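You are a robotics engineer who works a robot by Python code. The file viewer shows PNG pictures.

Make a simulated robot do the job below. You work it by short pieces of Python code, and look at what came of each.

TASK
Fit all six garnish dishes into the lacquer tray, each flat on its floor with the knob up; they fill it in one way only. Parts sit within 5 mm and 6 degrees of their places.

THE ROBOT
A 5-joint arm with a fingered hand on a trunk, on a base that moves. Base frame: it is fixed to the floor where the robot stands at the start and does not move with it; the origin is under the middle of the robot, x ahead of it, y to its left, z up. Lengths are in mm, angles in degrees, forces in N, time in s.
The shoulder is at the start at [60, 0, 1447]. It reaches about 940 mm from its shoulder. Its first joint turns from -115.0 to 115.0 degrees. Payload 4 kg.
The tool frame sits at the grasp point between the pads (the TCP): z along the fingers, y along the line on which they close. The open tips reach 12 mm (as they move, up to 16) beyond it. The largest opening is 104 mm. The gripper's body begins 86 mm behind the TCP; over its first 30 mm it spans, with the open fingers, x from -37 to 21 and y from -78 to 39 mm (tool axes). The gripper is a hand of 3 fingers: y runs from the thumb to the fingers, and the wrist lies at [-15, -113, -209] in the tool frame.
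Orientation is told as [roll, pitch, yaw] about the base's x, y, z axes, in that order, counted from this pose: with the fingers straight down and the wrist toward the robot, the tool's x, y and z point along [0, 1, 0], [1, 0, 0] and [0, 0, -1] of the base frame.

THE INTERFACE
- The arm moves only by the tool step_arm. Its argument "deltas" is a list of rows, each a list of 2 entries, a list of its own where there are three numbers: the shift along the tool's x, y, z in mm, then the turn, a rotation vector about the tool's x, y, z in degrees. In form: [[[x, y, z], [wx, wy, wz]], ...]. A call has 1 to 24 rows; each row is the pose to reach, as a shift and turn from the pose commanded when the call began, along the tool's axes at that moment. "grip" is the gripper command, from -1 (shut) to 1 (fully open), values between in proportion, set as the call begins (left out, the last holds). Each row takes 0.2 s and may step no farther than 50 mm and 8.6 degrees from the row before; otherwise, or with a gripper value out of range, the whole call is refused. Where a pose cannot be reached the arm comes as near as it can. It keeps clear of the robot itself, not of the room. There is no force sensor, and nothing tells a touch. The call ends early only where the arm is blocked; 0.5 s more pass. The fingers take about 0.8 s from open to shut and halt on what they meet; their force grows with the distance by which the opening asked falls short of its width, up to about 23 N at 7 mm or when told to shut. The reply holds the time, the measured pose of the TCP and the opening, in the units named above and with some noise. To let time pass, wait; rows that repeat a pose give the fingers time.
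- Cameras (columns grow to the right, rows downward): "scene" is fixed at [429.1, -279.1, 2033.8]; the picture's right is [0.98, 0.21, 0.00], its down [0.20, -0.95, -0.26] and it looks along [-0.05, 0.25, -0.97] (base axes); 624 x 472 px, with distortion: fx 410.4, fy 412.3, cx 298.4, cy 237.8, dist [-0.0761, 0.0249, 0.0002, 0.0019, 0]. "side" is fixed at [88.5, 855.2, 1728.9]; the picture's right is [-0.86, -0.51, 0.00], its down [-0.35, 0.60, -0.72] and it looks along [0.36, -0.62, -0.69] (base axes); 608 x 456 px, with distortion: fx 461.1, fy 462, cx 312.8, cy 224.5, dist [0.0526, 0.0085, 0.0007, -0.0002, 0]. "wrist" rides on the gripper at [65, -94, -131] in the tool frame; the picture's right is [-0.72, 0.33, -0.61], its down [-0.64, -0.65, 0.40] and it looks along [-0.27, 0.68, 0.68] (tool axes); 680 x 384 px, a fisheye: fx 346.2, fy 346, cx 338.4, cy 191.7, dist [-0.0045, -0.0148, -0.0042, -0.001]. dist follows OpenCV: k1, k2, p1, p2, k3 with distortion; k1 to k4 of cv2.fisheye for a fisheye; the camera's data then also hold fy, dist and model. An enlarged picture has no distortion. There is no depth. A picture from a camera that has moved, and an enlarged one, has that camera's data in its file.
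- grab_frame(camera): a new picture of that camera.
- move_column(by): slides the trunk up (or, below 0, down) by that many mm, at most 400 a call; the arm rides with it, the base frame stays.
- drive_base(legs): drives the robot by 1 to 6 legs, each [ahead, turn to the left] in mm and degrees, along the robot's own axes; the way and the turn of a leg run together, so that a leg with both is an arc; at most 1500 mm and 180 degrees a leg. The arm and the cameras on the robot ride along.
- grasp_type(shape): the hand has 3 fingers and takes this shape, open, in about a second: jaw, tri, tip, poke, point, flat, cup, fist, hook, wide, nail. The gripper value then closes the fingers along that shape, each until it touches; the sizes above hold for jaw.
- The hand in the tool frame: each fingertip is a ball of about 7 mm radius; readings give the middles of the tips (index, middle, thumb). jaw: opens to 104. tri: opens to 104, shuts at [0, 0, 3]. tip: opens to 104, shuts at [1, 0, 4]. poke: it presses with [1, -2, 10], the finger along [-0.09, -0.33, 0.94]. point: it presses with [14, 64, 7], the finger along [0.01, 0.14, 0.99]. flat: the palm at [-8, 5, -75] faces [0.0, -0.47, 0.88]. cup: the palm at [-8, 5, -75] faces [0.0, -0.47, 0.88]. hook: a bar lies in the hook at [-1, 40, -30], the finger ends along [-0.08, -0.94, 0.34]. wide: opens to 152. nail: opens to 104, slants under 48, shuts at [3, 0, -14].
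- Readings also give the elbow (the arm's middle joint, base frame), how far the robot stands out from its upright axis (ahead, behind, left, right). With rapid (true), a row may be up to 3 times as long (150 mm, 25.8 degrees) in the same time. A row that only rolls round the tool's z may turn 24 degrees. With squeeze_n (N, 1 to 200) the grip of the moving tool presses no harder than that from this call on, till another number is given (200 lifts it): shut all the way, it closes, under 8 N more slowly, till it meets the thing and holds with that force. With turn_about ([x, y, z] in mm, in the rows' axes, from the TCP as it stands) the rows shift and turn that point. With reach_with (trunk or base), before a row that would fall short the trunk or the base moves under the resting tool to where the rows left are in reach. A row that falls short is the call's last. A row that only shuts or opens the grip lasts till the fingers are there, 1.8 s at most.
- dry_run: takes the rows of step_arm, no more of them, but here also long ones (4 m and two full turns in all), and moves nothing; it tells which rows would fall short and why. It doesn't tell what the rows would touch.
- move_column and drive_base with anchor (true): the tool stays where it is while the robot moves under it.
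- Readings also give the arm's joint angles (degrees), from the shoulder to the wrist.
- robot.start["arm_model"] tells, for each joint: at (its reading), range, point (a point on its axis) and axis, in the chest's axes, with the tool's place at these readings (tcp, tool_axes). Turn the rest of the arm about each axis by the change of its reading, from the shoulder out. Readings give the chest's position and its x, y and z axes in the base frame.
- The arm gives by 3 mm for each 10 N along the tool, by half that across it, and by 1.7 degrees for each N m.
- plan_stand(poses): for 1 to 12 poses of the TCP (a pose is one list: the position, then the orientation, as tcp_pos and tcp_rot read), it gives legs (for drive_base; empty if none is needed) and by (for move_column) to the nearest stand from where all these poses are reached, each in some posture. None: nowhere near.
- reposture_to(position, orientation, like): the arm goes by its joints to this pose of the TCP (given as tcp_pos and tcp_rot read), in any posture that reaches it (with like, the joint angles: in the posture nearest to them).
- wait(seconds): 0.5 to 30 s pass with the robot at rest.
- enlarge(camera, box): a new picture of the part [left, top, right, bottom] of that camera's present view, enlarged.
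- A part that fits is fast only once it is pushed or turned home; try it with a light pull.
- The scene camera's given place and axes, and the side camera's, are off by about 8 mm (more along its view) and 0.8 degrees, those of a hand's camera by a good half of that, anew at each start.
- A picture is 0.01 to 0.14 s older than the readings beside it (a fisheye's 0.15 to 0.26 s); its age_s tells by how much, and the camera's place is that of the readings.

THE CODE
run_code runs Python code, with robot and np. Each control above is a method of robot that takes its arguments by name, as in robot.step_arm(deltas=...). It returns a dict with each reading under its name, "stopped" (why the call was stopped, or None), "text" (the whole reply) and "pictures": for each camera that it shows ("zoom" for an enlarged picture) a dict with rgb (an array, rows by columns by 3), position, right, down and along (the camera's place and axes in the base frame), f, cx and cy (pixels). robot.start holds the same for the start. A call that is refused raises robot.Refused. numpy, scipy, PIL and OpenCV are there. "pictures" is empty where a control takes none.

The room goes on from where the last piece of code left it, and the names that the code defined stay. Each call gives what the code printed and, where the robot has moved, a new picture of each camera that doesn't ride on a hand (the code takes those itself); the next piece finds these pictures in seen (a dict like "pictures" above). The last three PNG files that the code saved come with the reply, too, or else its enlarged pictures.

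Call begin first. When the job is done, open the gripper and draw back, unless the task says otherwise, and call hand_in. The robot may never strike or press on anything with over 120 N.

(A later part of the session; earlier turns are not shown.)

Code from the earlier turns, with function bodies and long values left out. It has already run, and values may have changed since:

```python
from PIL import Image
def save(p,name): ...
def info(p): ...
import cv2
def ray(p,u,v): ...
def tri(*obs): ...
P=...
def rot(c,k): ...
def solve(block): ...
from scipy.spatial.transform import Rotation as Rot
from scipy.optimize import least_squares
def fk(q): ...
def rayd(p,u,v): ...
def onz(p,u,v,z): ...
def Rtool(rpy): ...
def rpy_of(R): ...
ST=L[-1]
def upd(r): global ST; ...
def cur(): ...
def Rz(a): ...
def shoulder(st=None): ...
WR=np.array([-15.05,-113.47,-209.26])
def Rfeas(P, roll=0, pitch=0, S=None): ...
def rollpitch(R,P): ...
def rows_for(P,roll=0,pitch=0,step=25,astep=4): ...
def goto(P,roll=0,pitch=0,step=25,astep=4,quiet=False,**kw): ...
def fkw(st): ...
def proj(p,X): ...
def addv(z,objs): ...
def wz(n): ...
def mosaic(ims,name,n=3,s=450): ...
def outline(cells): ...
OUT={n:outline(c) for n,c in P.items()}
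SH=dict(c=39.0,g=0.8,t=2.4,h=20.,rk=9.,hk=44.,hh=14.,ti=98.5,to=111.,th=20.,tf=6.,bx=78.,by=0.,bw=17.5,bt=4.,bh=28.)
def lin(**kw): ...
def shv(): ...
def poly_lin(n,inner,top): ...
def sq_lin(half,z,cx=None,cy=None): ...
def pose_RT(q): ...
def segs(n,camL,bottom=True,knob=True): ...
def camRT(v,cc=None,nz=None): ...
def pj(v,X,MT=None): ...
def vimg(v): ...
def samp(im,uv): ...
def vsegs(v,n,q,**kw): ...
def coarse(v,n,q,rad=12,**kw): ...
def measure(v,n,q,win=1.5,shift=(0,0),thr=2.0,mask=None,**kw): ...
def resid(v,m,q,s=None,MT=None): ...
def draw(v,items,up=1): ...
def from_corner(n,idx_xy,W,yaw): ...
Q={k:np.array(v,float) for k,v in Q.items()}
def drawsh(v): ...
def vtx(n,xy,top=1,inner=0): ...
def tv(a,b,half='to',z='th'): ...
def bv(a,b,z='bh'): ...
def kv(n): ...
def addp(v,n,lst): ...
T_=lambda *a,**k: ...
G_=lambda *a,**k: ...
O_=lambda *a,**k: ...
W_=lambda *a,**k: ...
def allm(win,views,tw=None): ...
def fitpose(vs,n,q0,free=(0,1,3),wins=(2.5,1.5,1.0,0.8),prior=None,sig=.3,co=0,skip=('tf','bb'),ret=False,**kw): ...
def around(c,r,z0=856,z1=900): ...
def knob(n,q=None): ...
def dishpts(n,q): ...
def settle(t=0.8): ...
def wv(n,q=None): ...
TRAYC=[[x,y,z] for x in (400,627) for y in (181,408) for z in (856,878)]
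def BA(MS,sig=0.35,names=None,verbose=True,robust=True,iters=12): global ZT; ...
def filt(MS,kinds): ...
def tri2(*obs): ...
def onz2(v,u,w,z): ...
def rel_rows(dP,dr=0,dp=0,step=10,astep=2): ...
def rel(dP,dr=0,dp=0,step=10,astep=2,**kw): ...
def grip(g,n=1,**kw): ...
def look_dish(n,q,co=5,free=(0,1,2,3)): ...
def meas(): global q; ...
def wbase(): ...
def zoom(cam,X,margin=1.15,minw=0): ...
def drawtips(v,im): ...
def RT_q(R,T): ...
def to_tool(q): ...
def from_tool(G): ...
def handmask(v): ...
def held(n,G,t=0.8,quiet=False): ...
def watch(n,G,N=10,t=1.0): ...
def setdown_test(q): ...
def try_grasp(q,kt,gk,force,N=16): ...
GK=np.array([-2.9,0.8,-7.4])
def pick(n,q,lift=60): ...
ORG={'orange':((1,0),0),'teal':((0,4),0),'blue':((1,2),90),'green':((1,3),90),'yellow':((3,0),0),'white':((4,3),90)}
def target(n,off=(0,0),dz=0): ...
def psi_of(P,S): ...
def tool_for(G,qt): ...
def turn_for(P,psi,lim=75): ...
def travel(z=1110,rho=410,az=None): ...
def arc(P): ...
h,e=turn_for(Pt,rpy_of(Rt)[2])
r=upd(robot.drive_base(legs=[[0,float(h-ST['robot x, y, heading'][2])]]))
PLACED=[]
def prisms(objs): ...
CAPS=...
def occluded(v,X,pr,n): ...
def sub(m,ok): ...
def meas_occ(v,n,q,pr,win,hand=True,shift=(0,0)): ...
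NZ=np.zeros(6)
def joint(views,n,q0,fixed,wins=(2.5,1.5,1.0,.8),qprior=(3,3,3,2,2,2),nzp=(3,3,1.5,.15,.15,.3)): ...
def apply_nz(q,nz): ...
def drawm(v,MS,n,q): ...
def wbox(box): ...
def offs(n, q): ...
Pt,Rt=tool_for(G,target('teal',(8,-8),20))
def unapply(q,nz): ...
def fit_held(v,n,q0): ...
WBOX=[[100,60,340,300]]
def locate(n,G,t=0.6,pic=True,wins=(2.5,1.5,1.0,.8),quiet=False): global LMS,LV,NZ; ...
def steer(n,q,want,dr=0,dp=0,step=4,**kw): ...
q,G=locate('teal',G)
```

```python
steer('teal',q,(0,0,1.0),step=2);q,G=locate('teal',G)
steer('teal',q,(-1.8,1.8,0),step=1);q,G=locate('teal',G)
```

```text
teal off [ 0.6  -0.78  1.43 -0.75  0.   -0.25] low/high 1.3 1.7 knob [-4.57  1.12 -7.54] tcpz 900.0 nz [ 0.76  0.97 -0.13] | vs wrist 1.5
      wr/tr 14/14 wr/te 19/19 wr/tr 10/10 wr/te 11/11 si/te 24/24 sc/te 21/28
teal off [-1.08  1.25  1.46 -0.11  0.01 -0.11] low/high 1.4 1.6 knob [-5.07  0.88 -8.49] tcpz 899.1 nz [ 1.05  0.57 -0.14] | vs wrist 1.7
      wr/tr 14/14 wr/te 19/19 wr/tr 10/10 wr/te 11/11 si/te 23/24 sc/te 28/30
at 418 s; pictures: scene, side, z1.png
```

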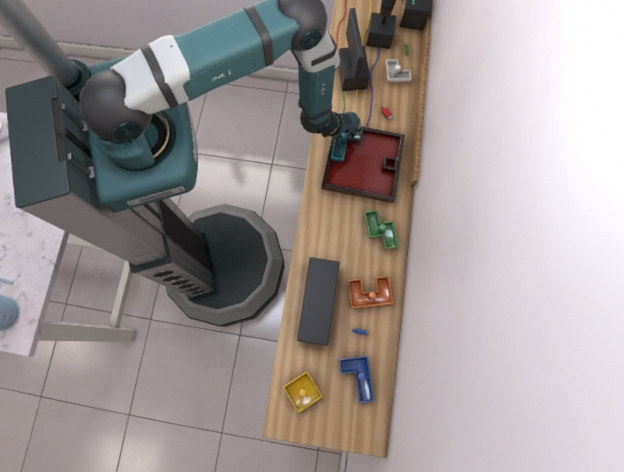

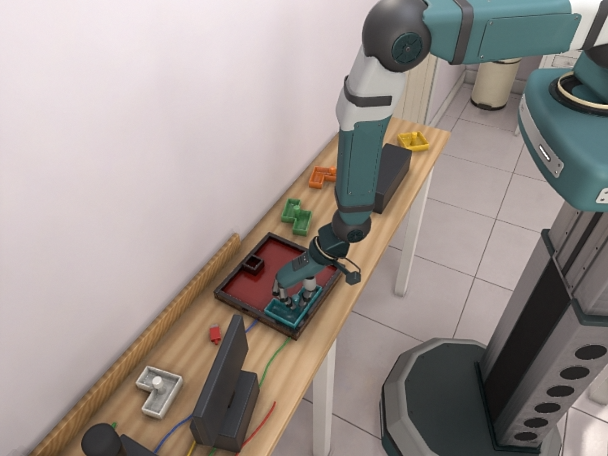

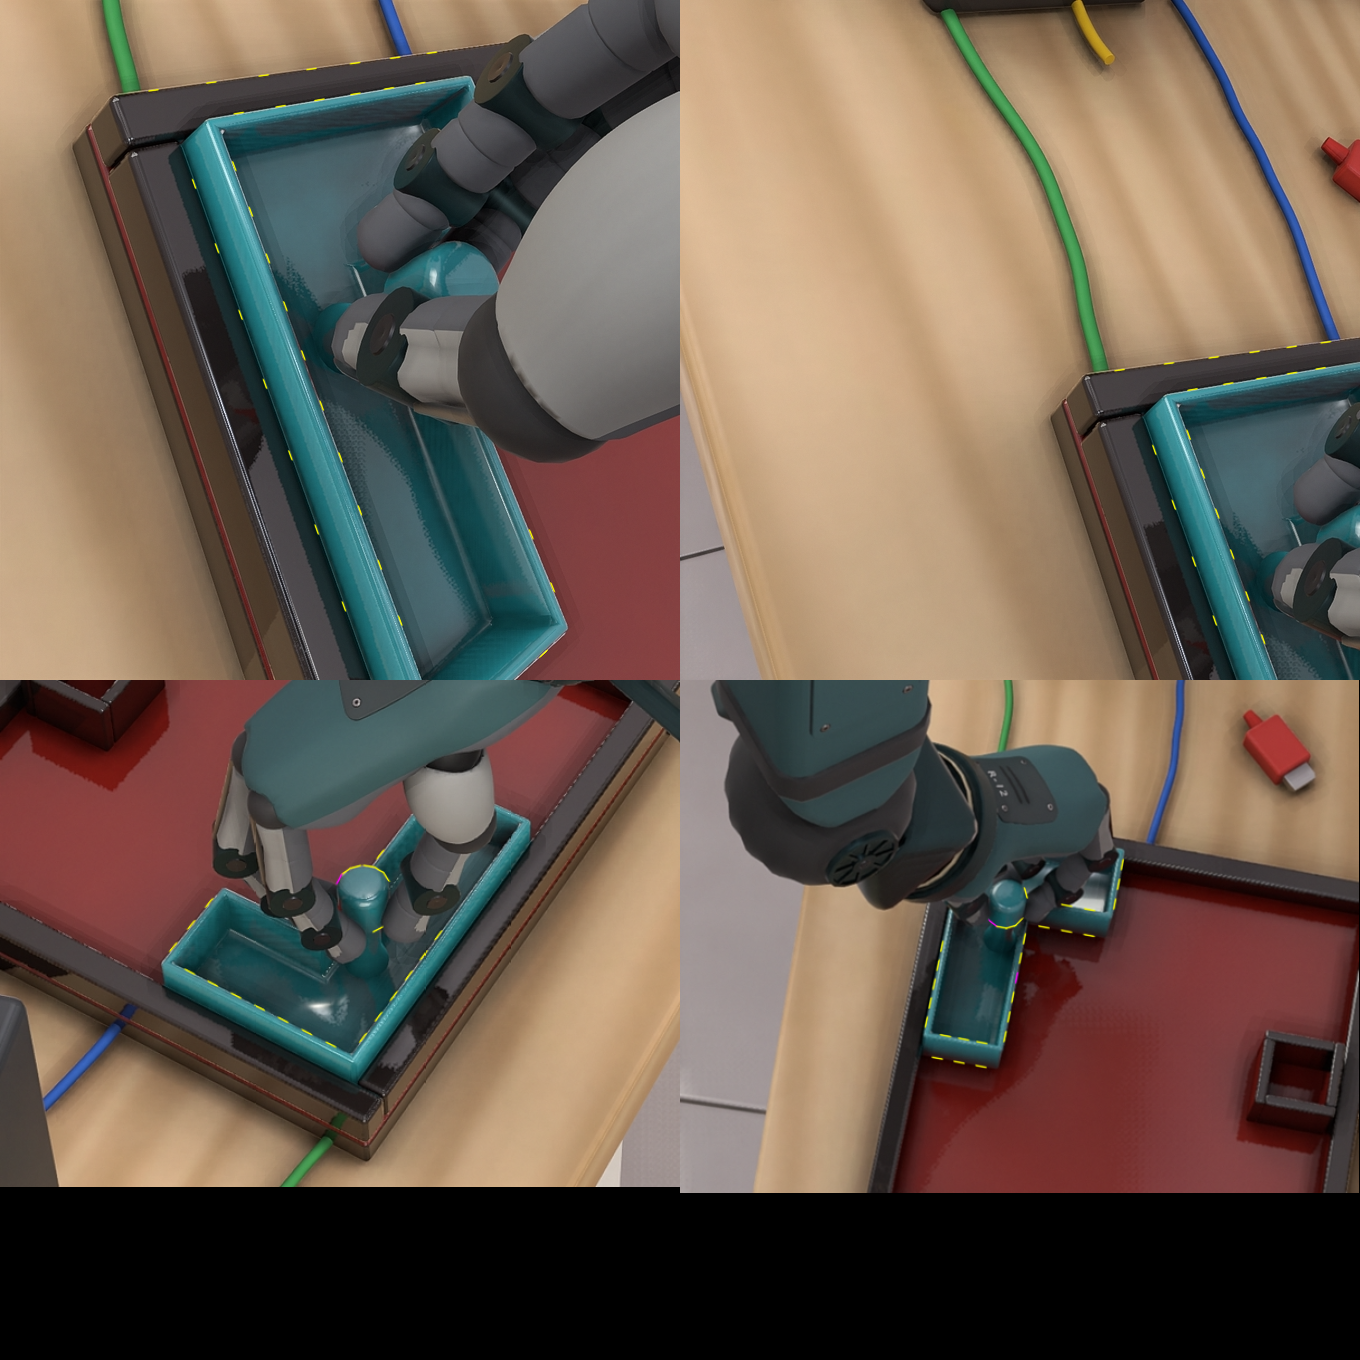

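```python
def survey(names=None,pic='z1.png',upd_tray=False):
    names=PLACED if names is None else names
    vs=[zoom(c,TRAYC+[[512,296,910]],1.1,80) for c in('side','scene')];allv=[]
    pr=prisms([('tray',Q['tray'])]+[(m,Q[m]) for m in PLACED])
    def fit(n,views,free):
        q=Q[n].copy();s=shv()
        for w in (2,1.2,.8):
            MS=[(v,meas_occ(v,n,q,pr,w)) for v in views];MS=[(v,m) for v,m in MS if m is not None];sg=max(.25,w*.25)
            f=lambda q:np.concatenate([resid(v,m,q,s) for v,m in MS])
            for it in range(6):
                r0=f(q);J=np.stack([(f(q+1e-3*np.eye(6)[k])-r0)/1e-3 for k in free],1);W=1/sg**2/(1+(r0/sg)**2)
                q[free]+=np.linalg.solve(J.T@(J*W[:,None])+np.eye(len(free))/9,-J.T@(W*r0))
        r=f(q);return q,f'{(np.abs(r)<.4).sum()}/{len(r)}'
    qt,rep=fit('tray',vs,[0,1,3]);print('tray moved',(qt-Q['tray'])[[0,1,3]],rep)
    if upd_tray: Q['tray']=qt
    for n in names:
        views=[zoom(c,dishpts(n,Q[n]),1.3,80) for c in('side','scene')]
        q,rep=fit(n,views,list(range(6)));o,lo,hi=offs(n,q);print(n,'off',o,'low/high %.1f %.1f'%(lo,hi),rep);Q[n]=q
    if pic: mosaic([v['rgb'] for v in vs],pic,2,624)
    return vs
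def release(n,q,up=70):
    Q[n]=q.copy()
    if n not in PLACED: PLACED.append(n)
    grip(-0.4,n=2);settle(.5);rel([0,0,15],step=5);rel([0,0,up-15],step=15)
SH['tf']=12.1
release('teal',q)
travel(z=1060,az=-10);settle()
survey()
```

```text
at [ 456.5  -45.2 1058. ] err [ 0.6  1.  -2. ] rot [-0.1, 0.5, -12.1] want [  0.    0.  -12.1] q [39.8, 52.0, 132.7, -41.3, -0.2] w 31.2
tray moved [-0.01 -0.08 -0.01] 126/142
teal off [-1.24  1.28  0.17 -0.07  0.11  0.14] low/high 0.0 0.3 95/97
at 430 s; pictures: scene, side, z1.png
```

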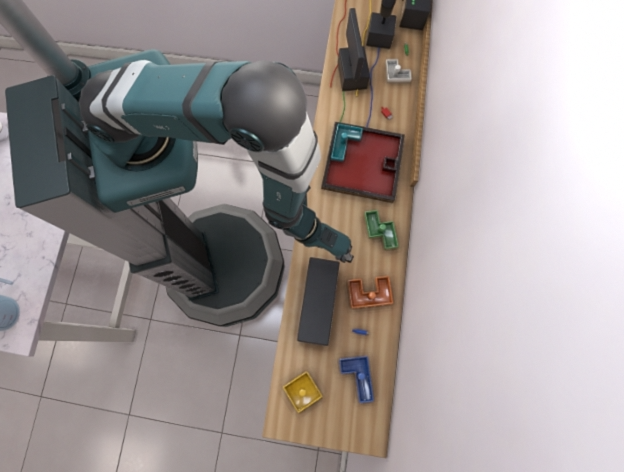

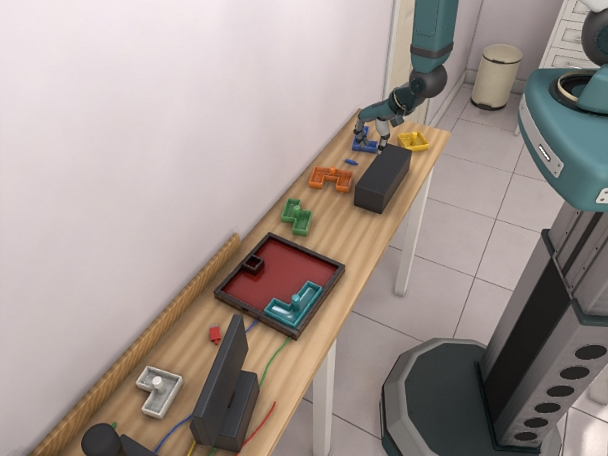

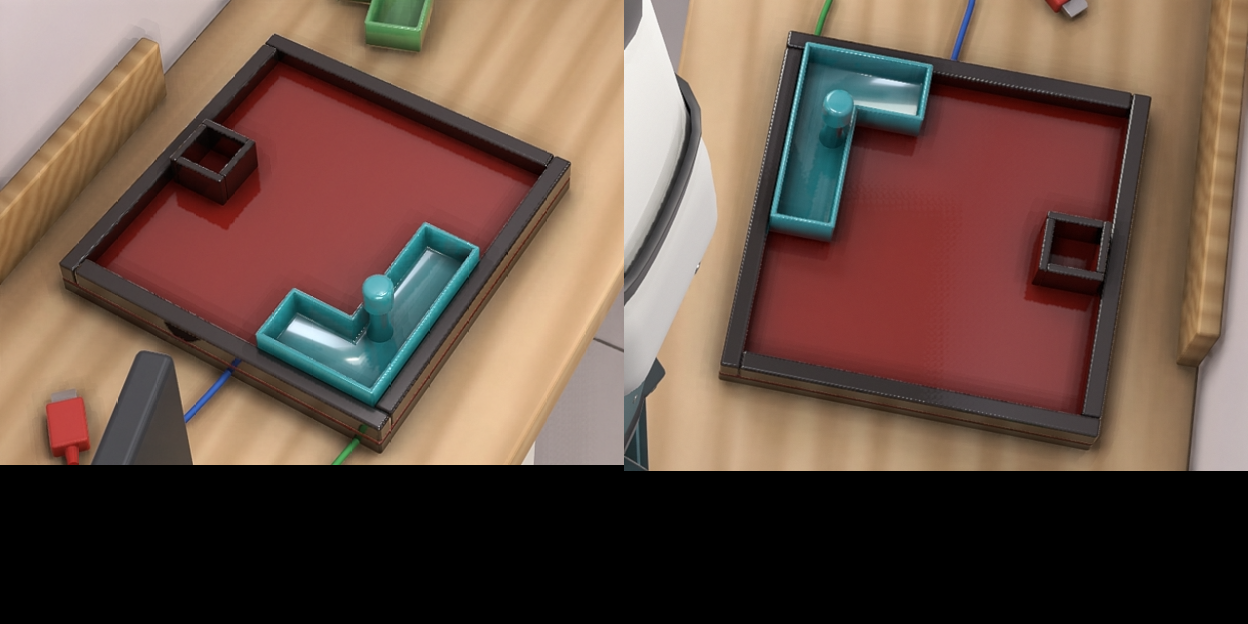

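```python
def stand_for(P,psi,h=None,xo=0):
    h=psi if h is None else h
    u=np.array([np.cos(np.radians(psi)),np.sin(np.radians(psi))]);nn=np.array([-u[1],u[0]]);hb=60*np.array([np.cos(np.radians(h)),np.sin(np.radians(h))])
    a=np.array(P[:2])-15.05*nn-hb;w=np.array([1,.05]);rho=(a@w-xo)/(u@w);b=a-rho*u
    return b,h,rho
def wrap(a): return (a+180)%360-180
def drive(legs):
    r=upd(robot.drive_base(legs=[[float(a),float(b)] for a,b in legs]));print('base',r['robot x, y, heading'],'clock',r['clock'],r['stopped'] or '');return r
def drive_to(b,h):
    x,y,h0=ST['robot x, y, heading'];d=np.array(b)-[x,y];L=np.hypot(*d);a=np.degrees(np.arctan2(d[1],d[0]))
    if a<0: a+=180;L=-L
    assert 70<a<115,a
    drive([[0,wrap(a-h0)]]);x,y,h0=ST['robot x, y, heading']
    L=(np.array(b)-[x,y])@[np.cos(np.radians(h0)),np.sin(np.radians(h0))]
    drive([[L,0]]);return drive([[0,wrap(h-ST['robot x, y, heading'][2])]])
def approach(n,zs=990):
    K=knob(n);arc([K[0],K[1],max(zs,cur()[0][2]-60)]);goto([K[0],K[1],K[2]+45],step=20)
drive([[0,-40]])
grip(-0.3)
approach('yellow')
v,q,G=pick('yellow',Q['yellow'],lift=90)
Image.fromarray(draw(v,[('yellow',q)])).save('z1.png')
Pt,Rt=tool_for(G,target('yellow'));print(Pt,rpy_of(Rt),stand_for(Pt,rpy_of(Rt)[2]))
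```

```text
base [-3.6, 0.3, -11.9] clock 432.0 
at [ 456.  -404.3 1000.6] err [-2.   0.3  1.9] rot [0.0, -0.1, -46.0] want [  0.    0.  -45.8] q [34.2, 66.9, 99.8, -23.7, -0.1] w 35.9
at [ 458.2 -404.2  939. ] err [ 0.2  0.4 -1.2] rot [0.1, -0.1, -46.0] want [  0.    0.  -45.8] q [34.0, 76.8, 91.6, -25.3, 0.0] w 35.9
yellow pose [ 458.73 -432.14  853.04   43.71    0.      0.  ] {'n': 47, 'inl': 45, 'med': 0.03, 'sd': [0.1, 0.15, 0.29, 0.15]} knob in tool [ 1.27  0.09 43.35]
yellow pose [ 458.76 -432.35  852.78   43.72    0.      0.  ] {'n': 45, 'inl': 43, 'med': 0.07, 'sd': [0.11, 0.17, 0.27, 0.16]} knob in tool [-2.98  0.62 13.  ]
yellow pose [ 460.11 -432.18  853.14   43.74    0.      0.  ] {'n': 42, 'inl': 38, 'med': 0.06, 'sd': [0.12, 0.19, 0.29, 0.18]} knob in tool [-3.35  0.92 -8.36]
7.7 [[5.8, 8.1, 3.7], [-11.2, 12.9, 4.7], [0.8, -13.7, 3.3]]
yellow [ 459.05 -431.96  852.57   43.71   -0.13   -0.6 ] change [-1.26  0.32 -0.46 -0.03 -0.13 -0.6 ] 22 / 24 0.03 knob [-4.53 -0.22 -7.86] w 8.5
yellow [ 458.43 -432.2   942.78   43.03    0.88   -2.62] change [-0.02  1.56 -0.29 -0.68  1.01 -2.03] 22 / 23 0.06 knob [-4.77 -0.39 -8.59] w 8.1
[576.38 235.62 898.52] [ -2.54  -0.71 -88.83] (array([   957.93, -19158.55]), np.float64(-88.82848998364078), np.float64(-19457.90947414907))
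at 448 s; pictures: scene, side, z1.png
```

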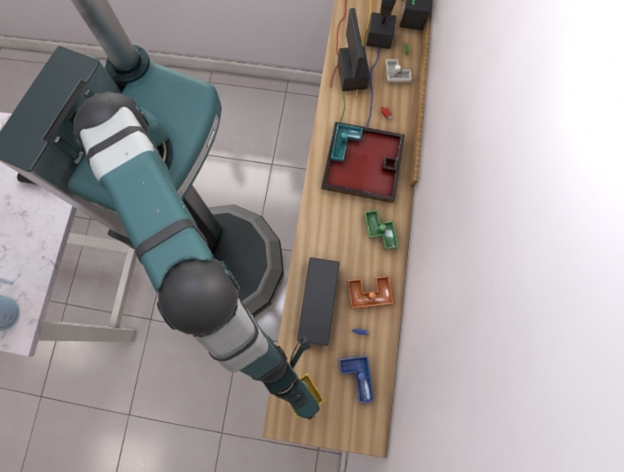

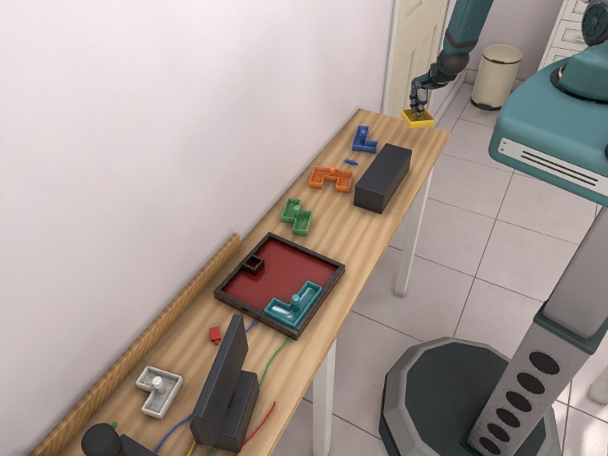

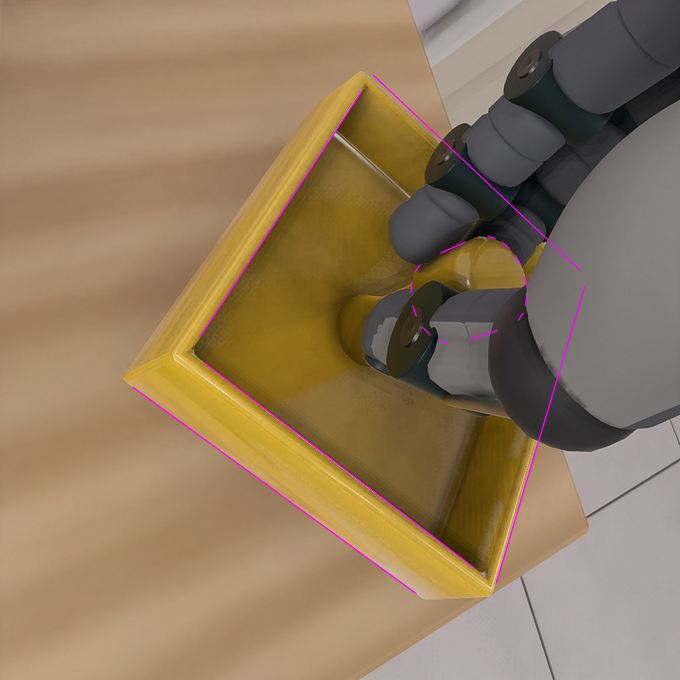

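```python
ORG['yellow']=((4,0),90)
Pt,Rt=tool_for(G,target('yellow'));psi=rpy_of(Rt)[2];b,h,rho=stand_for(Pt,psi);print(psi,b,h,rho)
travel(z=1110)
drive_to(b,h)
v,q,G=held('yellow',G)
Pt,Rt=tool_for(G,target('yellow'));print('need',rpy_of(Rt),'get',psi_of(Pt,shoulder()),turn_for(Pt,rpy_of(Rt)[2]))
```

```text
1.1715100163592056 [-10.67 213.47] 1.1715100163592056 523.0620339328929
at [ 350.5 -296.2 1110.1] err [-0.5 -0.4  0.1] rot [-0.5, 0.0, -45.6] want [  0.    0.  -45.9] q [34.4, 42.0, 137.8, -36.8, -0.9] w 8.1
base [1.1, 0.1, 90.9] clock 456.0 
base [-3.7, 212.6, 91.0] clock 458.0 
base [-6.7, 212.5, 1.4] clock 462.1 
yellow [ 409.08  -27.1  1074.4    55.11    0.54   -3.09] change [ 0.   -0.08 -0.37 -1.02 -0.32 -1.16] 23 / 23 0.05 knob [-5.37 -0.27 -8.48] w 11.0
need [-3.71 -0.31  2.19] get 1.3087979463993396 (np.float64(-6.21387192108584), np.float64(-0.0005432950228723143))
at 463 s; pictures: scene, side, 881_zoom.png
```

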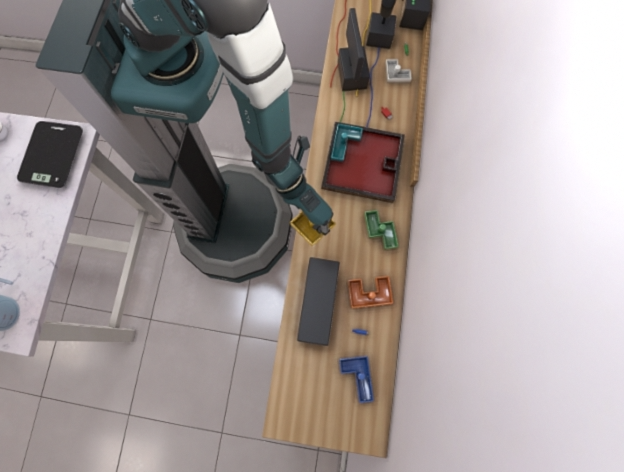

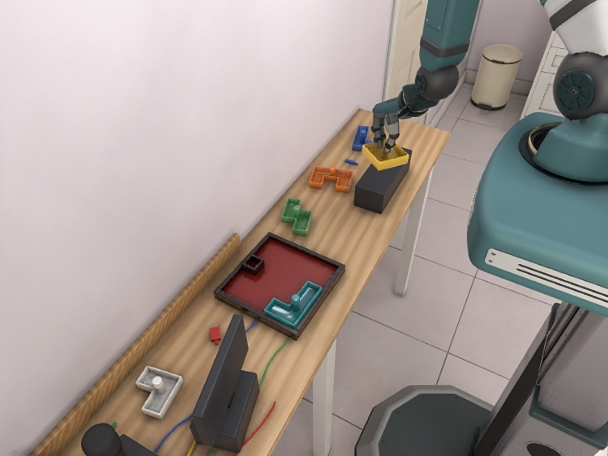

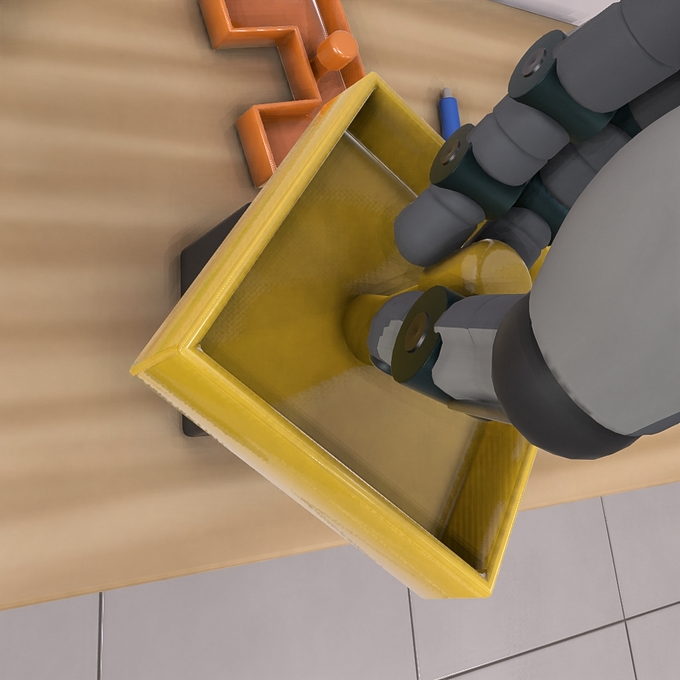

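```python
def hover(n,G,off,dz,zs=1010):
    Pt,Rt=tool_for(G,target(n,off,dz));arc([Pt[0],Pt[1],max(zs,cur()[0][2]-80)]);goto(Pt,step=15)
NZ=np.zeros(6)
hover('yellow',G,(-50,8),35)
q,G=locate('yellow',G,wins=(4,3,2,1.2,.8))
q,G=locate('yellow',G,t=0)
```

```text
at [ 520.1  250.2 1029.6] err [-1.6  1.1 -0.2] rot [-0.2, 0.1, 2.7] want [0.  0.  2.5] q [-1.2, 58.3, 120.8, -35.9, -0.3] w 11.0
at [522.3 248.6 934.6] err [ 0.6 -0.5  1.1] rot [-0.2, 0.2, 2.6] want [0.  0.  2.5] q [-1.2, 74.8, 108.8, -40.4, -0.3] w 8.7
yellow off [-50.01   8.83  33.94  -1.21   1.52   0.23] low/high 32.7 35.2 knob [-5.22 -0.04 -7.56] tcpz 935.0 nz [-0.77  0.56 -1.35] | vs wrist 0.4
      wr/tr 5/7 wr/ye 24/24 wr/tr 26/29 wr/te 2/2 wr/ye 11/11 si/ye 32/35 sc/ye 23/25
yellow off [-50.01   8.83  33.94  -1.21   1.52   0.23] low/high 32.7 35.1 knob [-5.24 -0.04 -7.53] tcpz 935.0 nz [-0.78  0.58 -1.33] | vs wrist 0.1
      wr/tr 4/6 wr/ye 24/24 wr/tr 26/29 wr/te 2/2 wr/ye 11/11 si/ye 32/35 sc/ye 23/25
at 469 s; pictures: scene, side, z1.png
```

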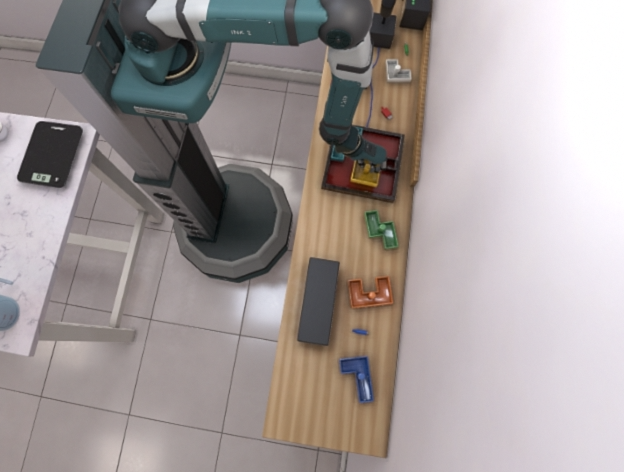

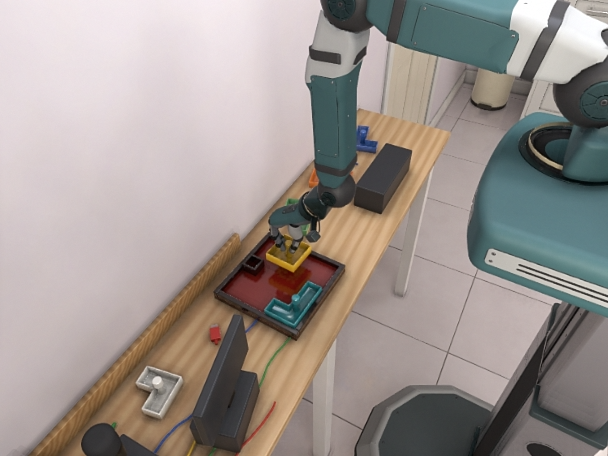

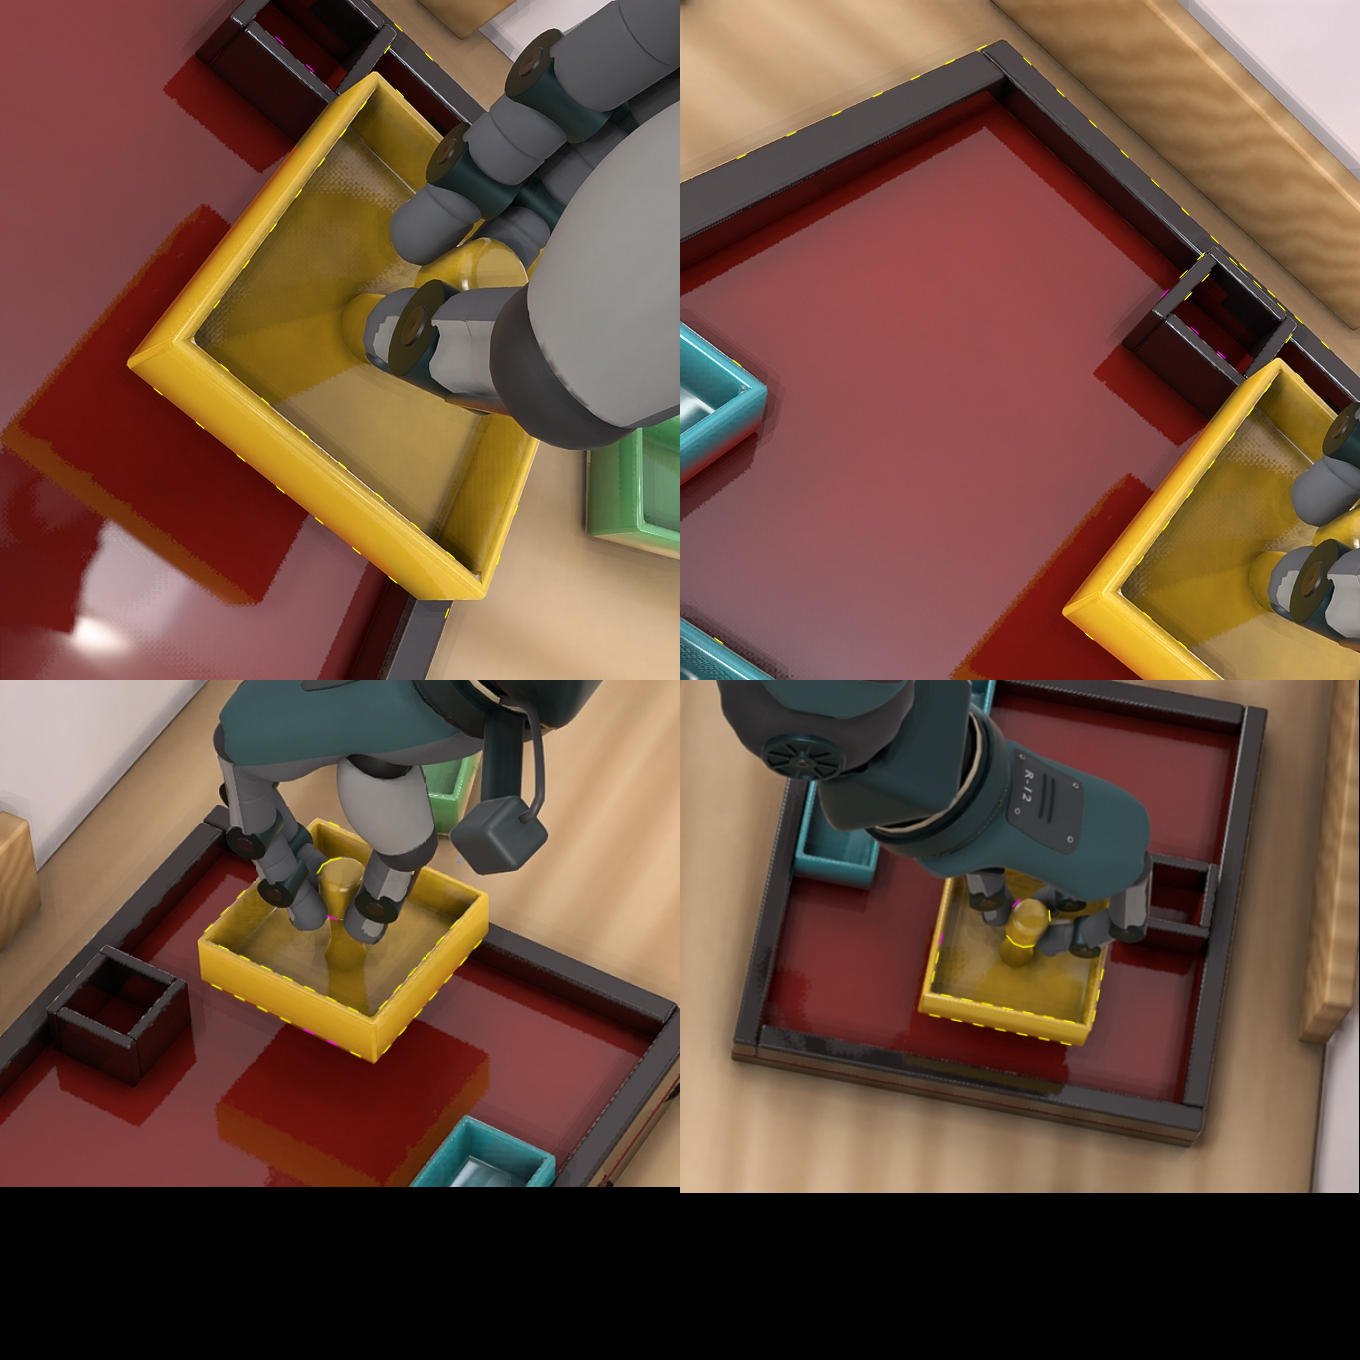

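```python
def best_rp(n,q,want,wy=1.0,wt=0.5,yaw=0):
    o,lo,hi=offs(n,q);p,R=cur();r0,p0=rollpitch(R,p);d=Rz(Q['tray'][3])@(np.array(want,float)-o[:3])
    Rq=pose_RT(q)[0];Rt=pose_RT(target(n))[0]
    def e(x): return np.degrees(Rot.from_matrix(Rfeas(p+d,r0+x[0],p0+x[1])@Rfeas(p,r0,p0).T@Rq@Rt.T).as_rotvec())-[0,0,yaw]
    x=least_squares(lambda x:e(x)*[wt,wt,wy],[0,0]).x
    return x,e(x)
def go(n,q,G,want,level=True,step=3,pic=True,wy=1.0,wt=0.5,gain=1.0,t=0.6,**kw):
    x=(0,0)
    if level:
        x,e=best_rp(n,q,want,wy,wt);x=x*gain;print('   roll,pitch',x,'left (tx,ty,yaw)',e)
    steer(n,q,want,x[0],x[1],step=step,**kw)
    return locate(n,G,t=t,pic=pic,quiet=True)
q,G=go('yellow',q,G,(-48,4,14),step=5,pic=False)
q,G=go('yellow',q,G,(-48,3,2),pic=False)
q,G=go('yellow',q,G,(-45,-1.2,1.5),step=1.5)
```

```text
roll,pitch [-2.11  0.18] left (tx,ty,yaw) [0.25 0.01 0.04]
yellow off [-47.48   5.1   13.78  -0.23   0.73   0.08] low/high 13.2 14.3 knob [-5.25 -0.04 -7.55] tcpz 913.7 nz [ 0.67  0.82 -0.27] | vs wrist 0.1
   roll,pitch [-0.62  0.06] left (tx,ty,yaw) [0.36 0.01 0.06]
yellow off [-48.11   2.53   1.92   0.17  -0.03   0.8 ] low/high 1.3 2.5 knob [-5.43  0.58 -7.53] tcpz 901.8 nz [ 0.9   0.59 -0.26] | vs wrist 0.2
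   roll,pitch [-0.31  0.8 ] left (tx,ty,yaw) [-0.19 -0.   -0.03]
yellow off [-44.32  -0.59   1.5   -0.07   0.01  -0.01] low/high 1.5 1.5 knob [-5.47  0.55 -7.6 ] tcpz 900.9 nz [1.24 0.94 0.13] | vs wrist 0.2
at 475 s; pictures: scene, side, z1.png
```

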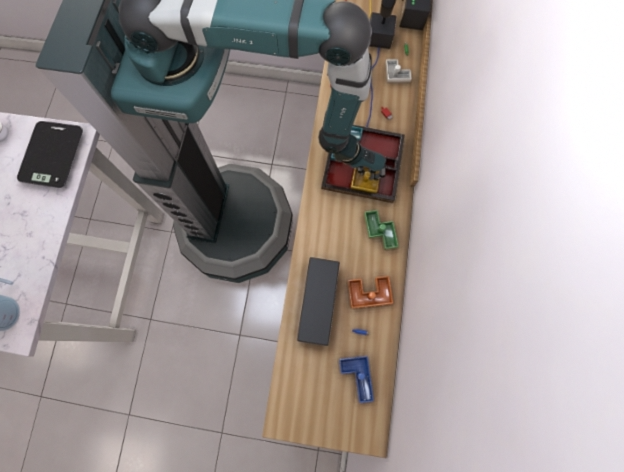

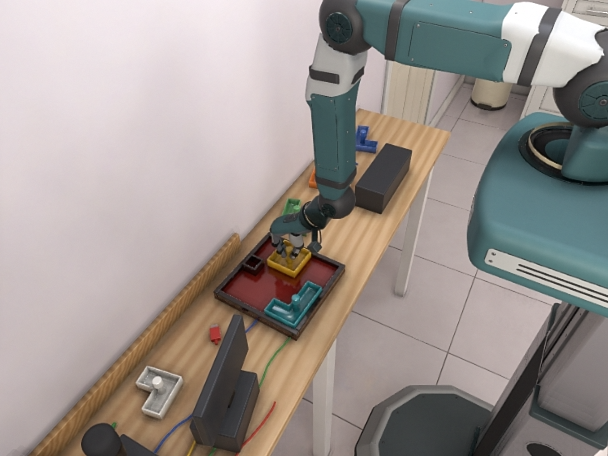

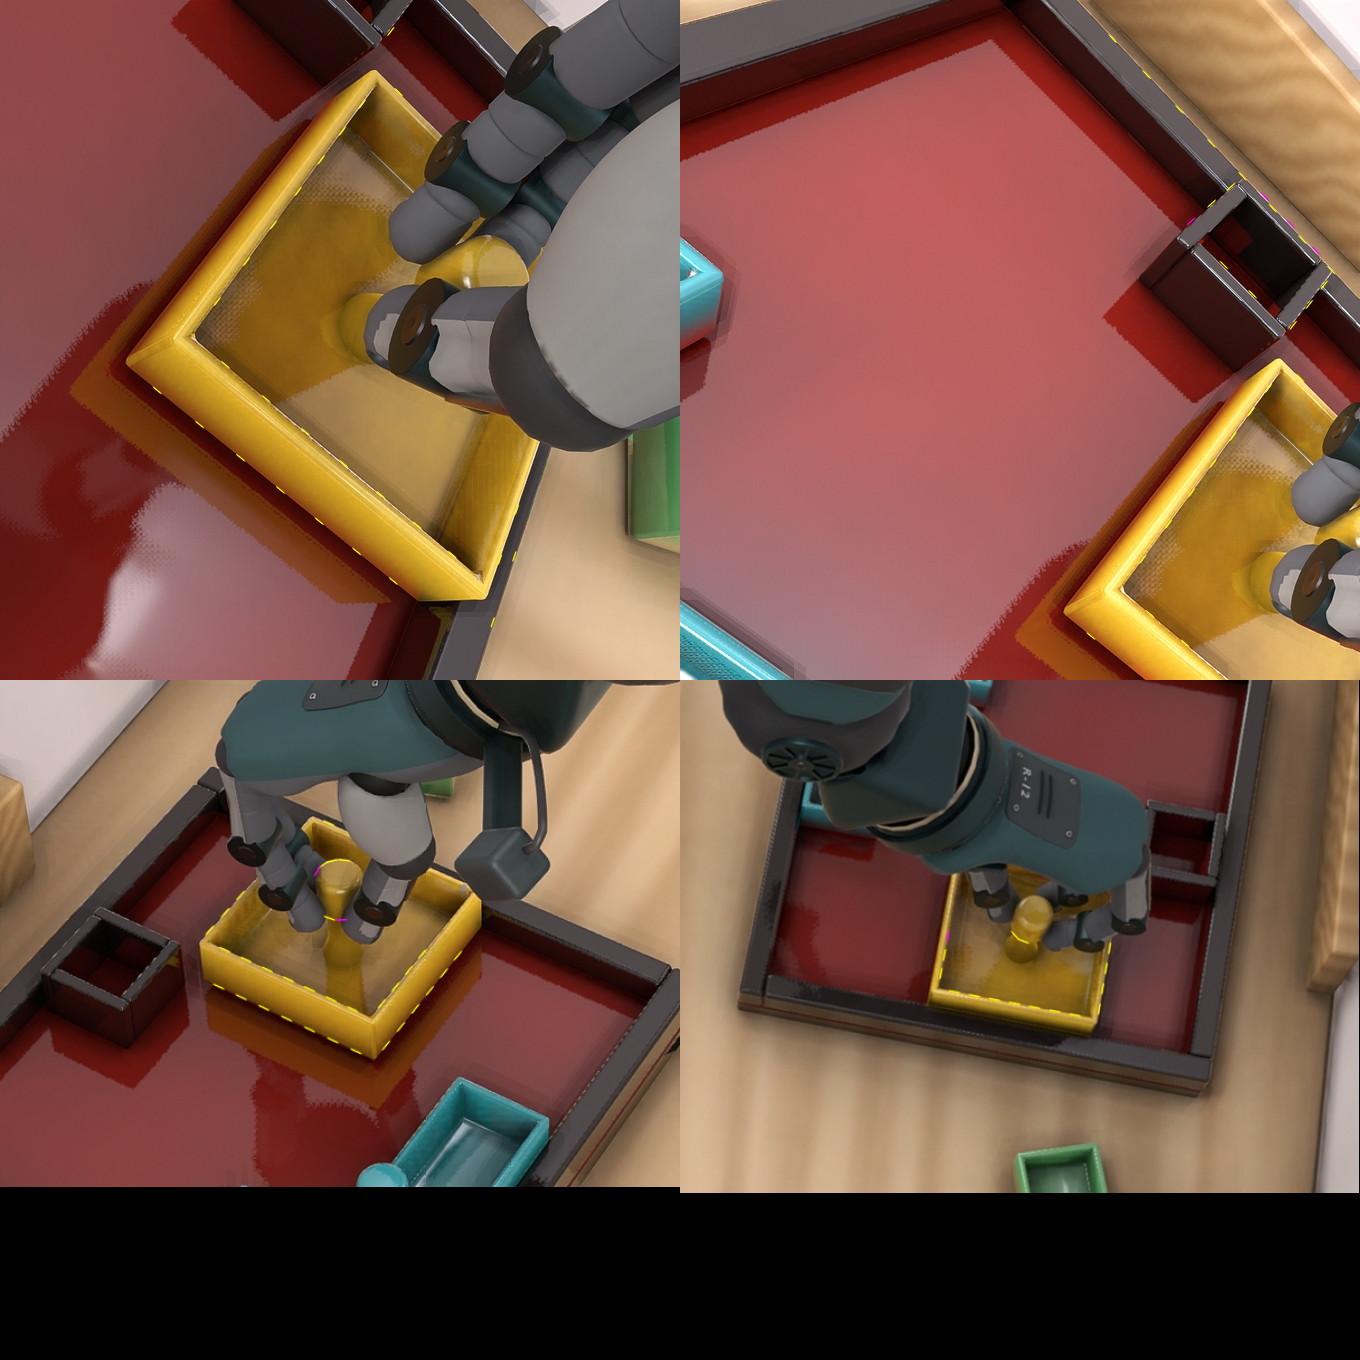

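```python
q,G=go('yellow',q,G,(-37,-0.8,1.5),level=False,step=2,pic=False)
o=offs('yellow',q)[0]
if o[0]>-38.5:
    q,G=go('yellow',q,G,(-15,-0.6,1.3),step=3,pic=False)
    q,G=go('yellow',q,G,(0,-0.6,1.0),step=3,pic=False)
    q,G=go('yellow',q,G,(1.7,-1.6,-0.3),level=False,step=1)
```

```text
yellow off [-37.27  -0.91   2.2    0.76   1.07   0.57] low/high 1.1 3.3 knob [-6.13  1.06 -7.45] tcpz 902.7 nz [ 0.59  1.03 -0.87] | vs wrist 0.4
   roll,pitch [0.55 0.53] left (tx,ty,yaw) [1.42 0.04 0.26]
yellow off [-15.8   -1.01   0.45   0.49   0.77  -0.03] low/high -0.1 1.0 knob [-5.63  0.4  -7.57] tcpz 899.8 nz [0.38 0.22 0.22] | vs wrist 0.4
   roll,pitch [ 0.36 -0.06] left (tx,ty,yaw) [0.99 0.03 0.18]
yellow off [ 0.79  0.22  1.67  0.03  1.94 -0.4 ] low/high 0.1 3.3 knob [-5.93  0.32 -7.09] tcpz 901.5 nz [0.18 0.66 0.23] | vs wrist 0.2
yellow off [ 1.1  -1.57  0.08 -0.04  0.13  0.06] low/high -0.1 0.2 knob [-5.05  0.45 -7.49] tcpz 900.3 nz [ 0.45 -0.08 -0.52] | vs wrist 0.4
at 483 s; pictures: scene, side, z1.png
```

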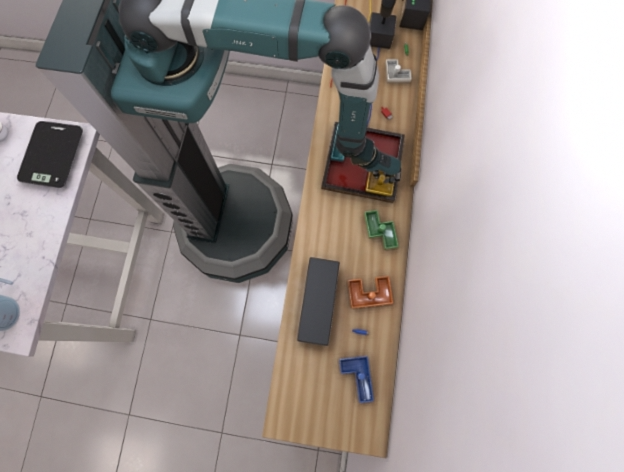

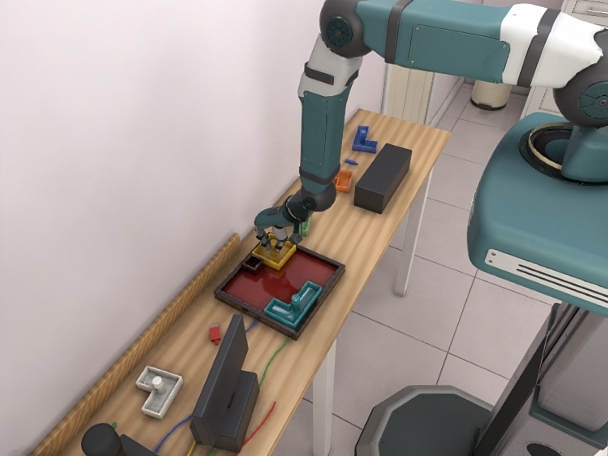

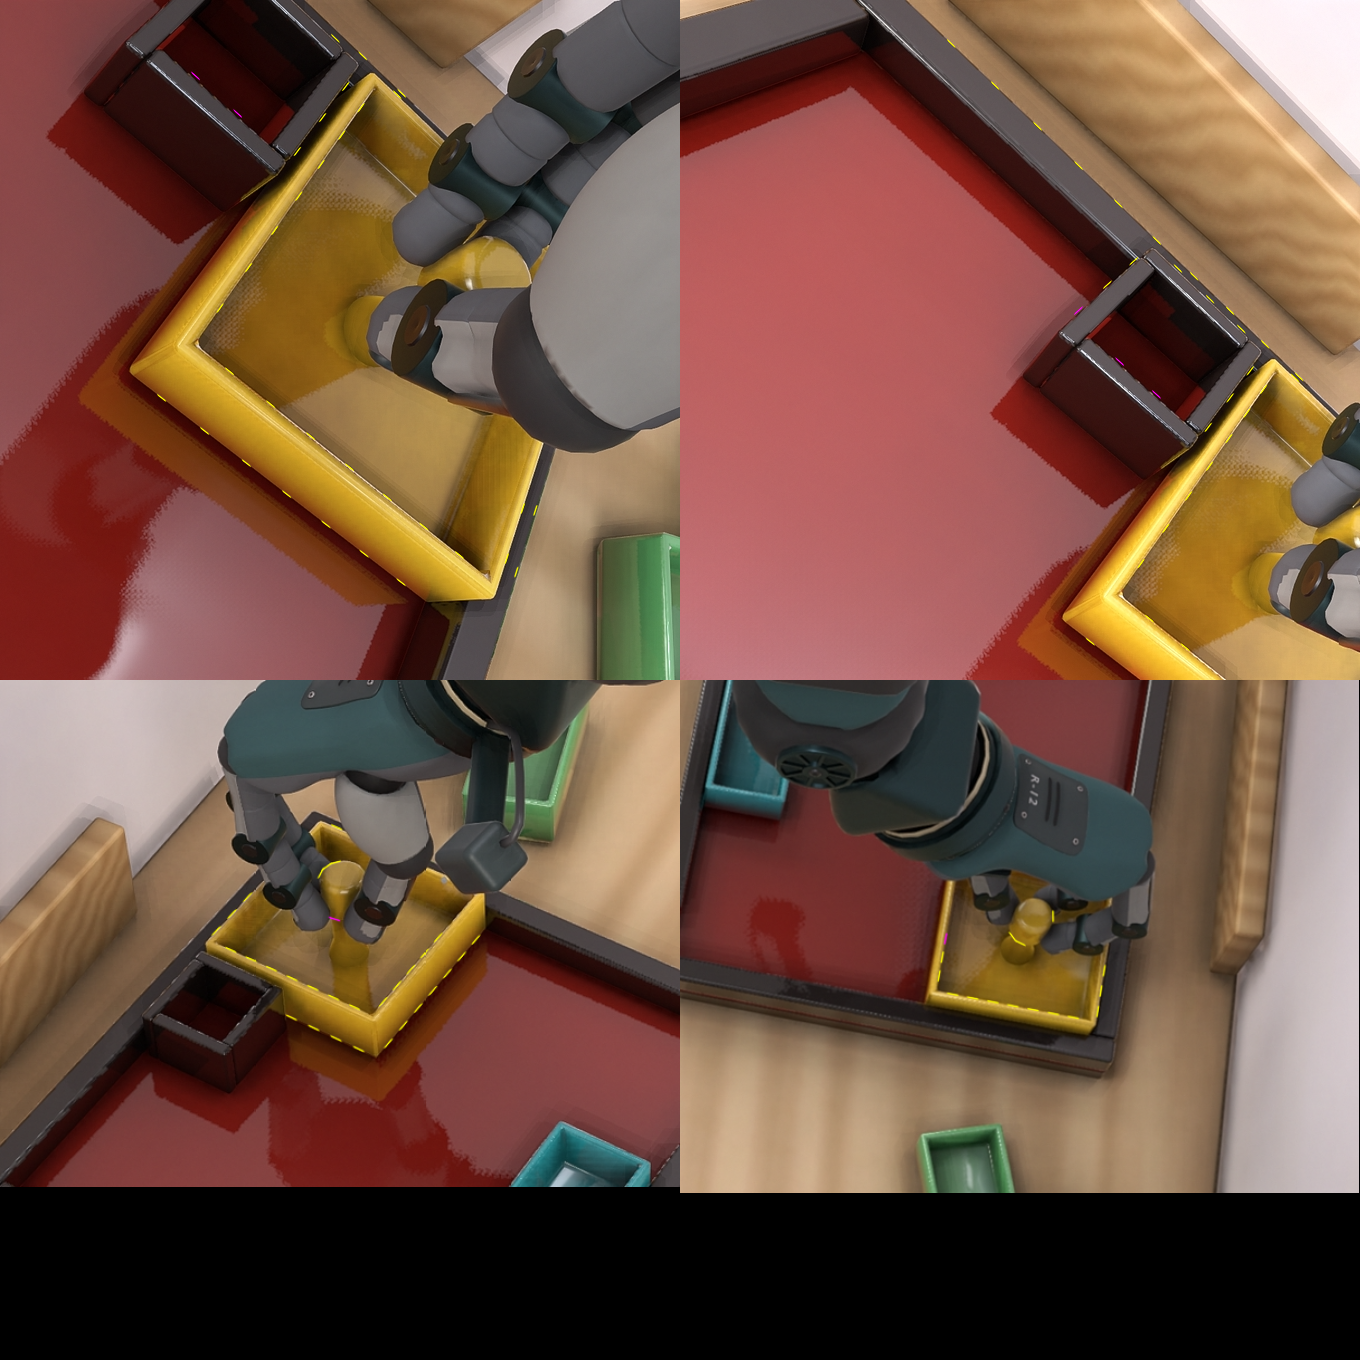

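```python
release('yellow',q)
travel(z=1110,az=-40);settle()
survey(pic='z2.png')
b,h,rho=stand_for(knob('orange'),-5);print(b,h,rho)
drive_to(b,h)
grip(-0.3)
approach('orange')
v,q,G=pick('orange',Q['orange'],lift=100)
Image.fromarray(draw(v,[('orange',q)])).save('z1.png')
Pt,Rt=tool_for(G,target('orange'));print(Pt,rpy_of(Rt),stand_for(Pt,rpy_of(Rt)[2]))
```

```text
at [ 367.5  -51.8 1110.6] err [ 0.1 -2.2  0.6] rot [-0.6, 0.1, -41.7] want [  0.    0.  -42.1] q [43.7, 41.9, 137.7, -36.6, -0.8] w 30.8
tray moved [-0.02 -0.08 -0.04] 127/142
teal off [-1.24  1.28  0.18 -0.07  0.11  0.14] low/high 0.0 0.3 95/97
yellow off [ 1.11 -1.4  -0.01  0.02  0.17 -0.  ] low/high -0.1 0.1 88/93
[  3.8  -76.08] -5 535.6197713450936
base [-2.4, 211.3, 91.4] clock 497.4 
base [3.8, -73.8, 90.9] clock 499.5 
base [4.0, -71.6, -4.8] clock 503.9 
at [ 600.5 -112.3 1048.4] err [ 2.   0.7 -2.1] rot [0.0, 0.1, -5.6] want [ 0.   0.  -5.5] q [0.9, 57.9, 108.9, -23.7, 0.0] w 35.0
at [ 596.7 -114.5  941.2] err [-1.8 -1.5  1. ] rot [-0.1, 0.1, -5.5] want [ 0.   0.  -5.5] q [0.9, 75.1, 97.2, -29.1, -0.2] w 35.0
orange pose [ 600.61 -119.77  852.35   17.43    0.      0.  ] {'n': 58, 'inl': 57, 'med': 0.03, 'sd': [0.11, 0.1, 0.22, 0.1]} knob in tool [ 2.2   1.71 45.92]
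orange pose [ 601.07 -119.35  853.06   17.44    0.      0.  ] {'n': 60, 'inl': 57, 'med': 0.04, 'sd': [0.11, 0.09, 0.19, 0.09]} knob in tool [-3.26  0.63 12.52]
orange pose [ 601.38 -120.92  853.3    17.43    0.      0.  ] {'n': 56, 'inl': 55, 'med': 0.03, 'sd': [0.11, 0.09, 0.18, 0.1]} knob in tool [-2.6   0.12 -7.32]
8.0 [[6.0, 8.7, 3.9], [-10.3, 11.5, 6.1], [-0.6, -15.7, 3.3]]
orange [ 599.88 -121.14  853.28   16.91   -0.02   -0.09] change [-1.5  -0.21 -0.02 -0.52 -0.02 -0.09] 47 / 47 0.03 knob [-3.11 -1.25 -7.08] w 8.0
orange [ 599.42 -121.36  952.44   18.05   -1.29    1.29] change [-0.15 -1.02 -0.34  1.14 -1.27  1.38] 39 / 39 0.08 knob [-2.93 -0.88 -6.55] w 9.8
[473.44 226.38 900.85] [  1.59  -0.48 -23.36] (array([-21.18, 423.62]), np.float64(-23.359599365351876), np.float64(472.2789085943988))
at 523 s; pictures: scene, side, z2.png, z1.png
```

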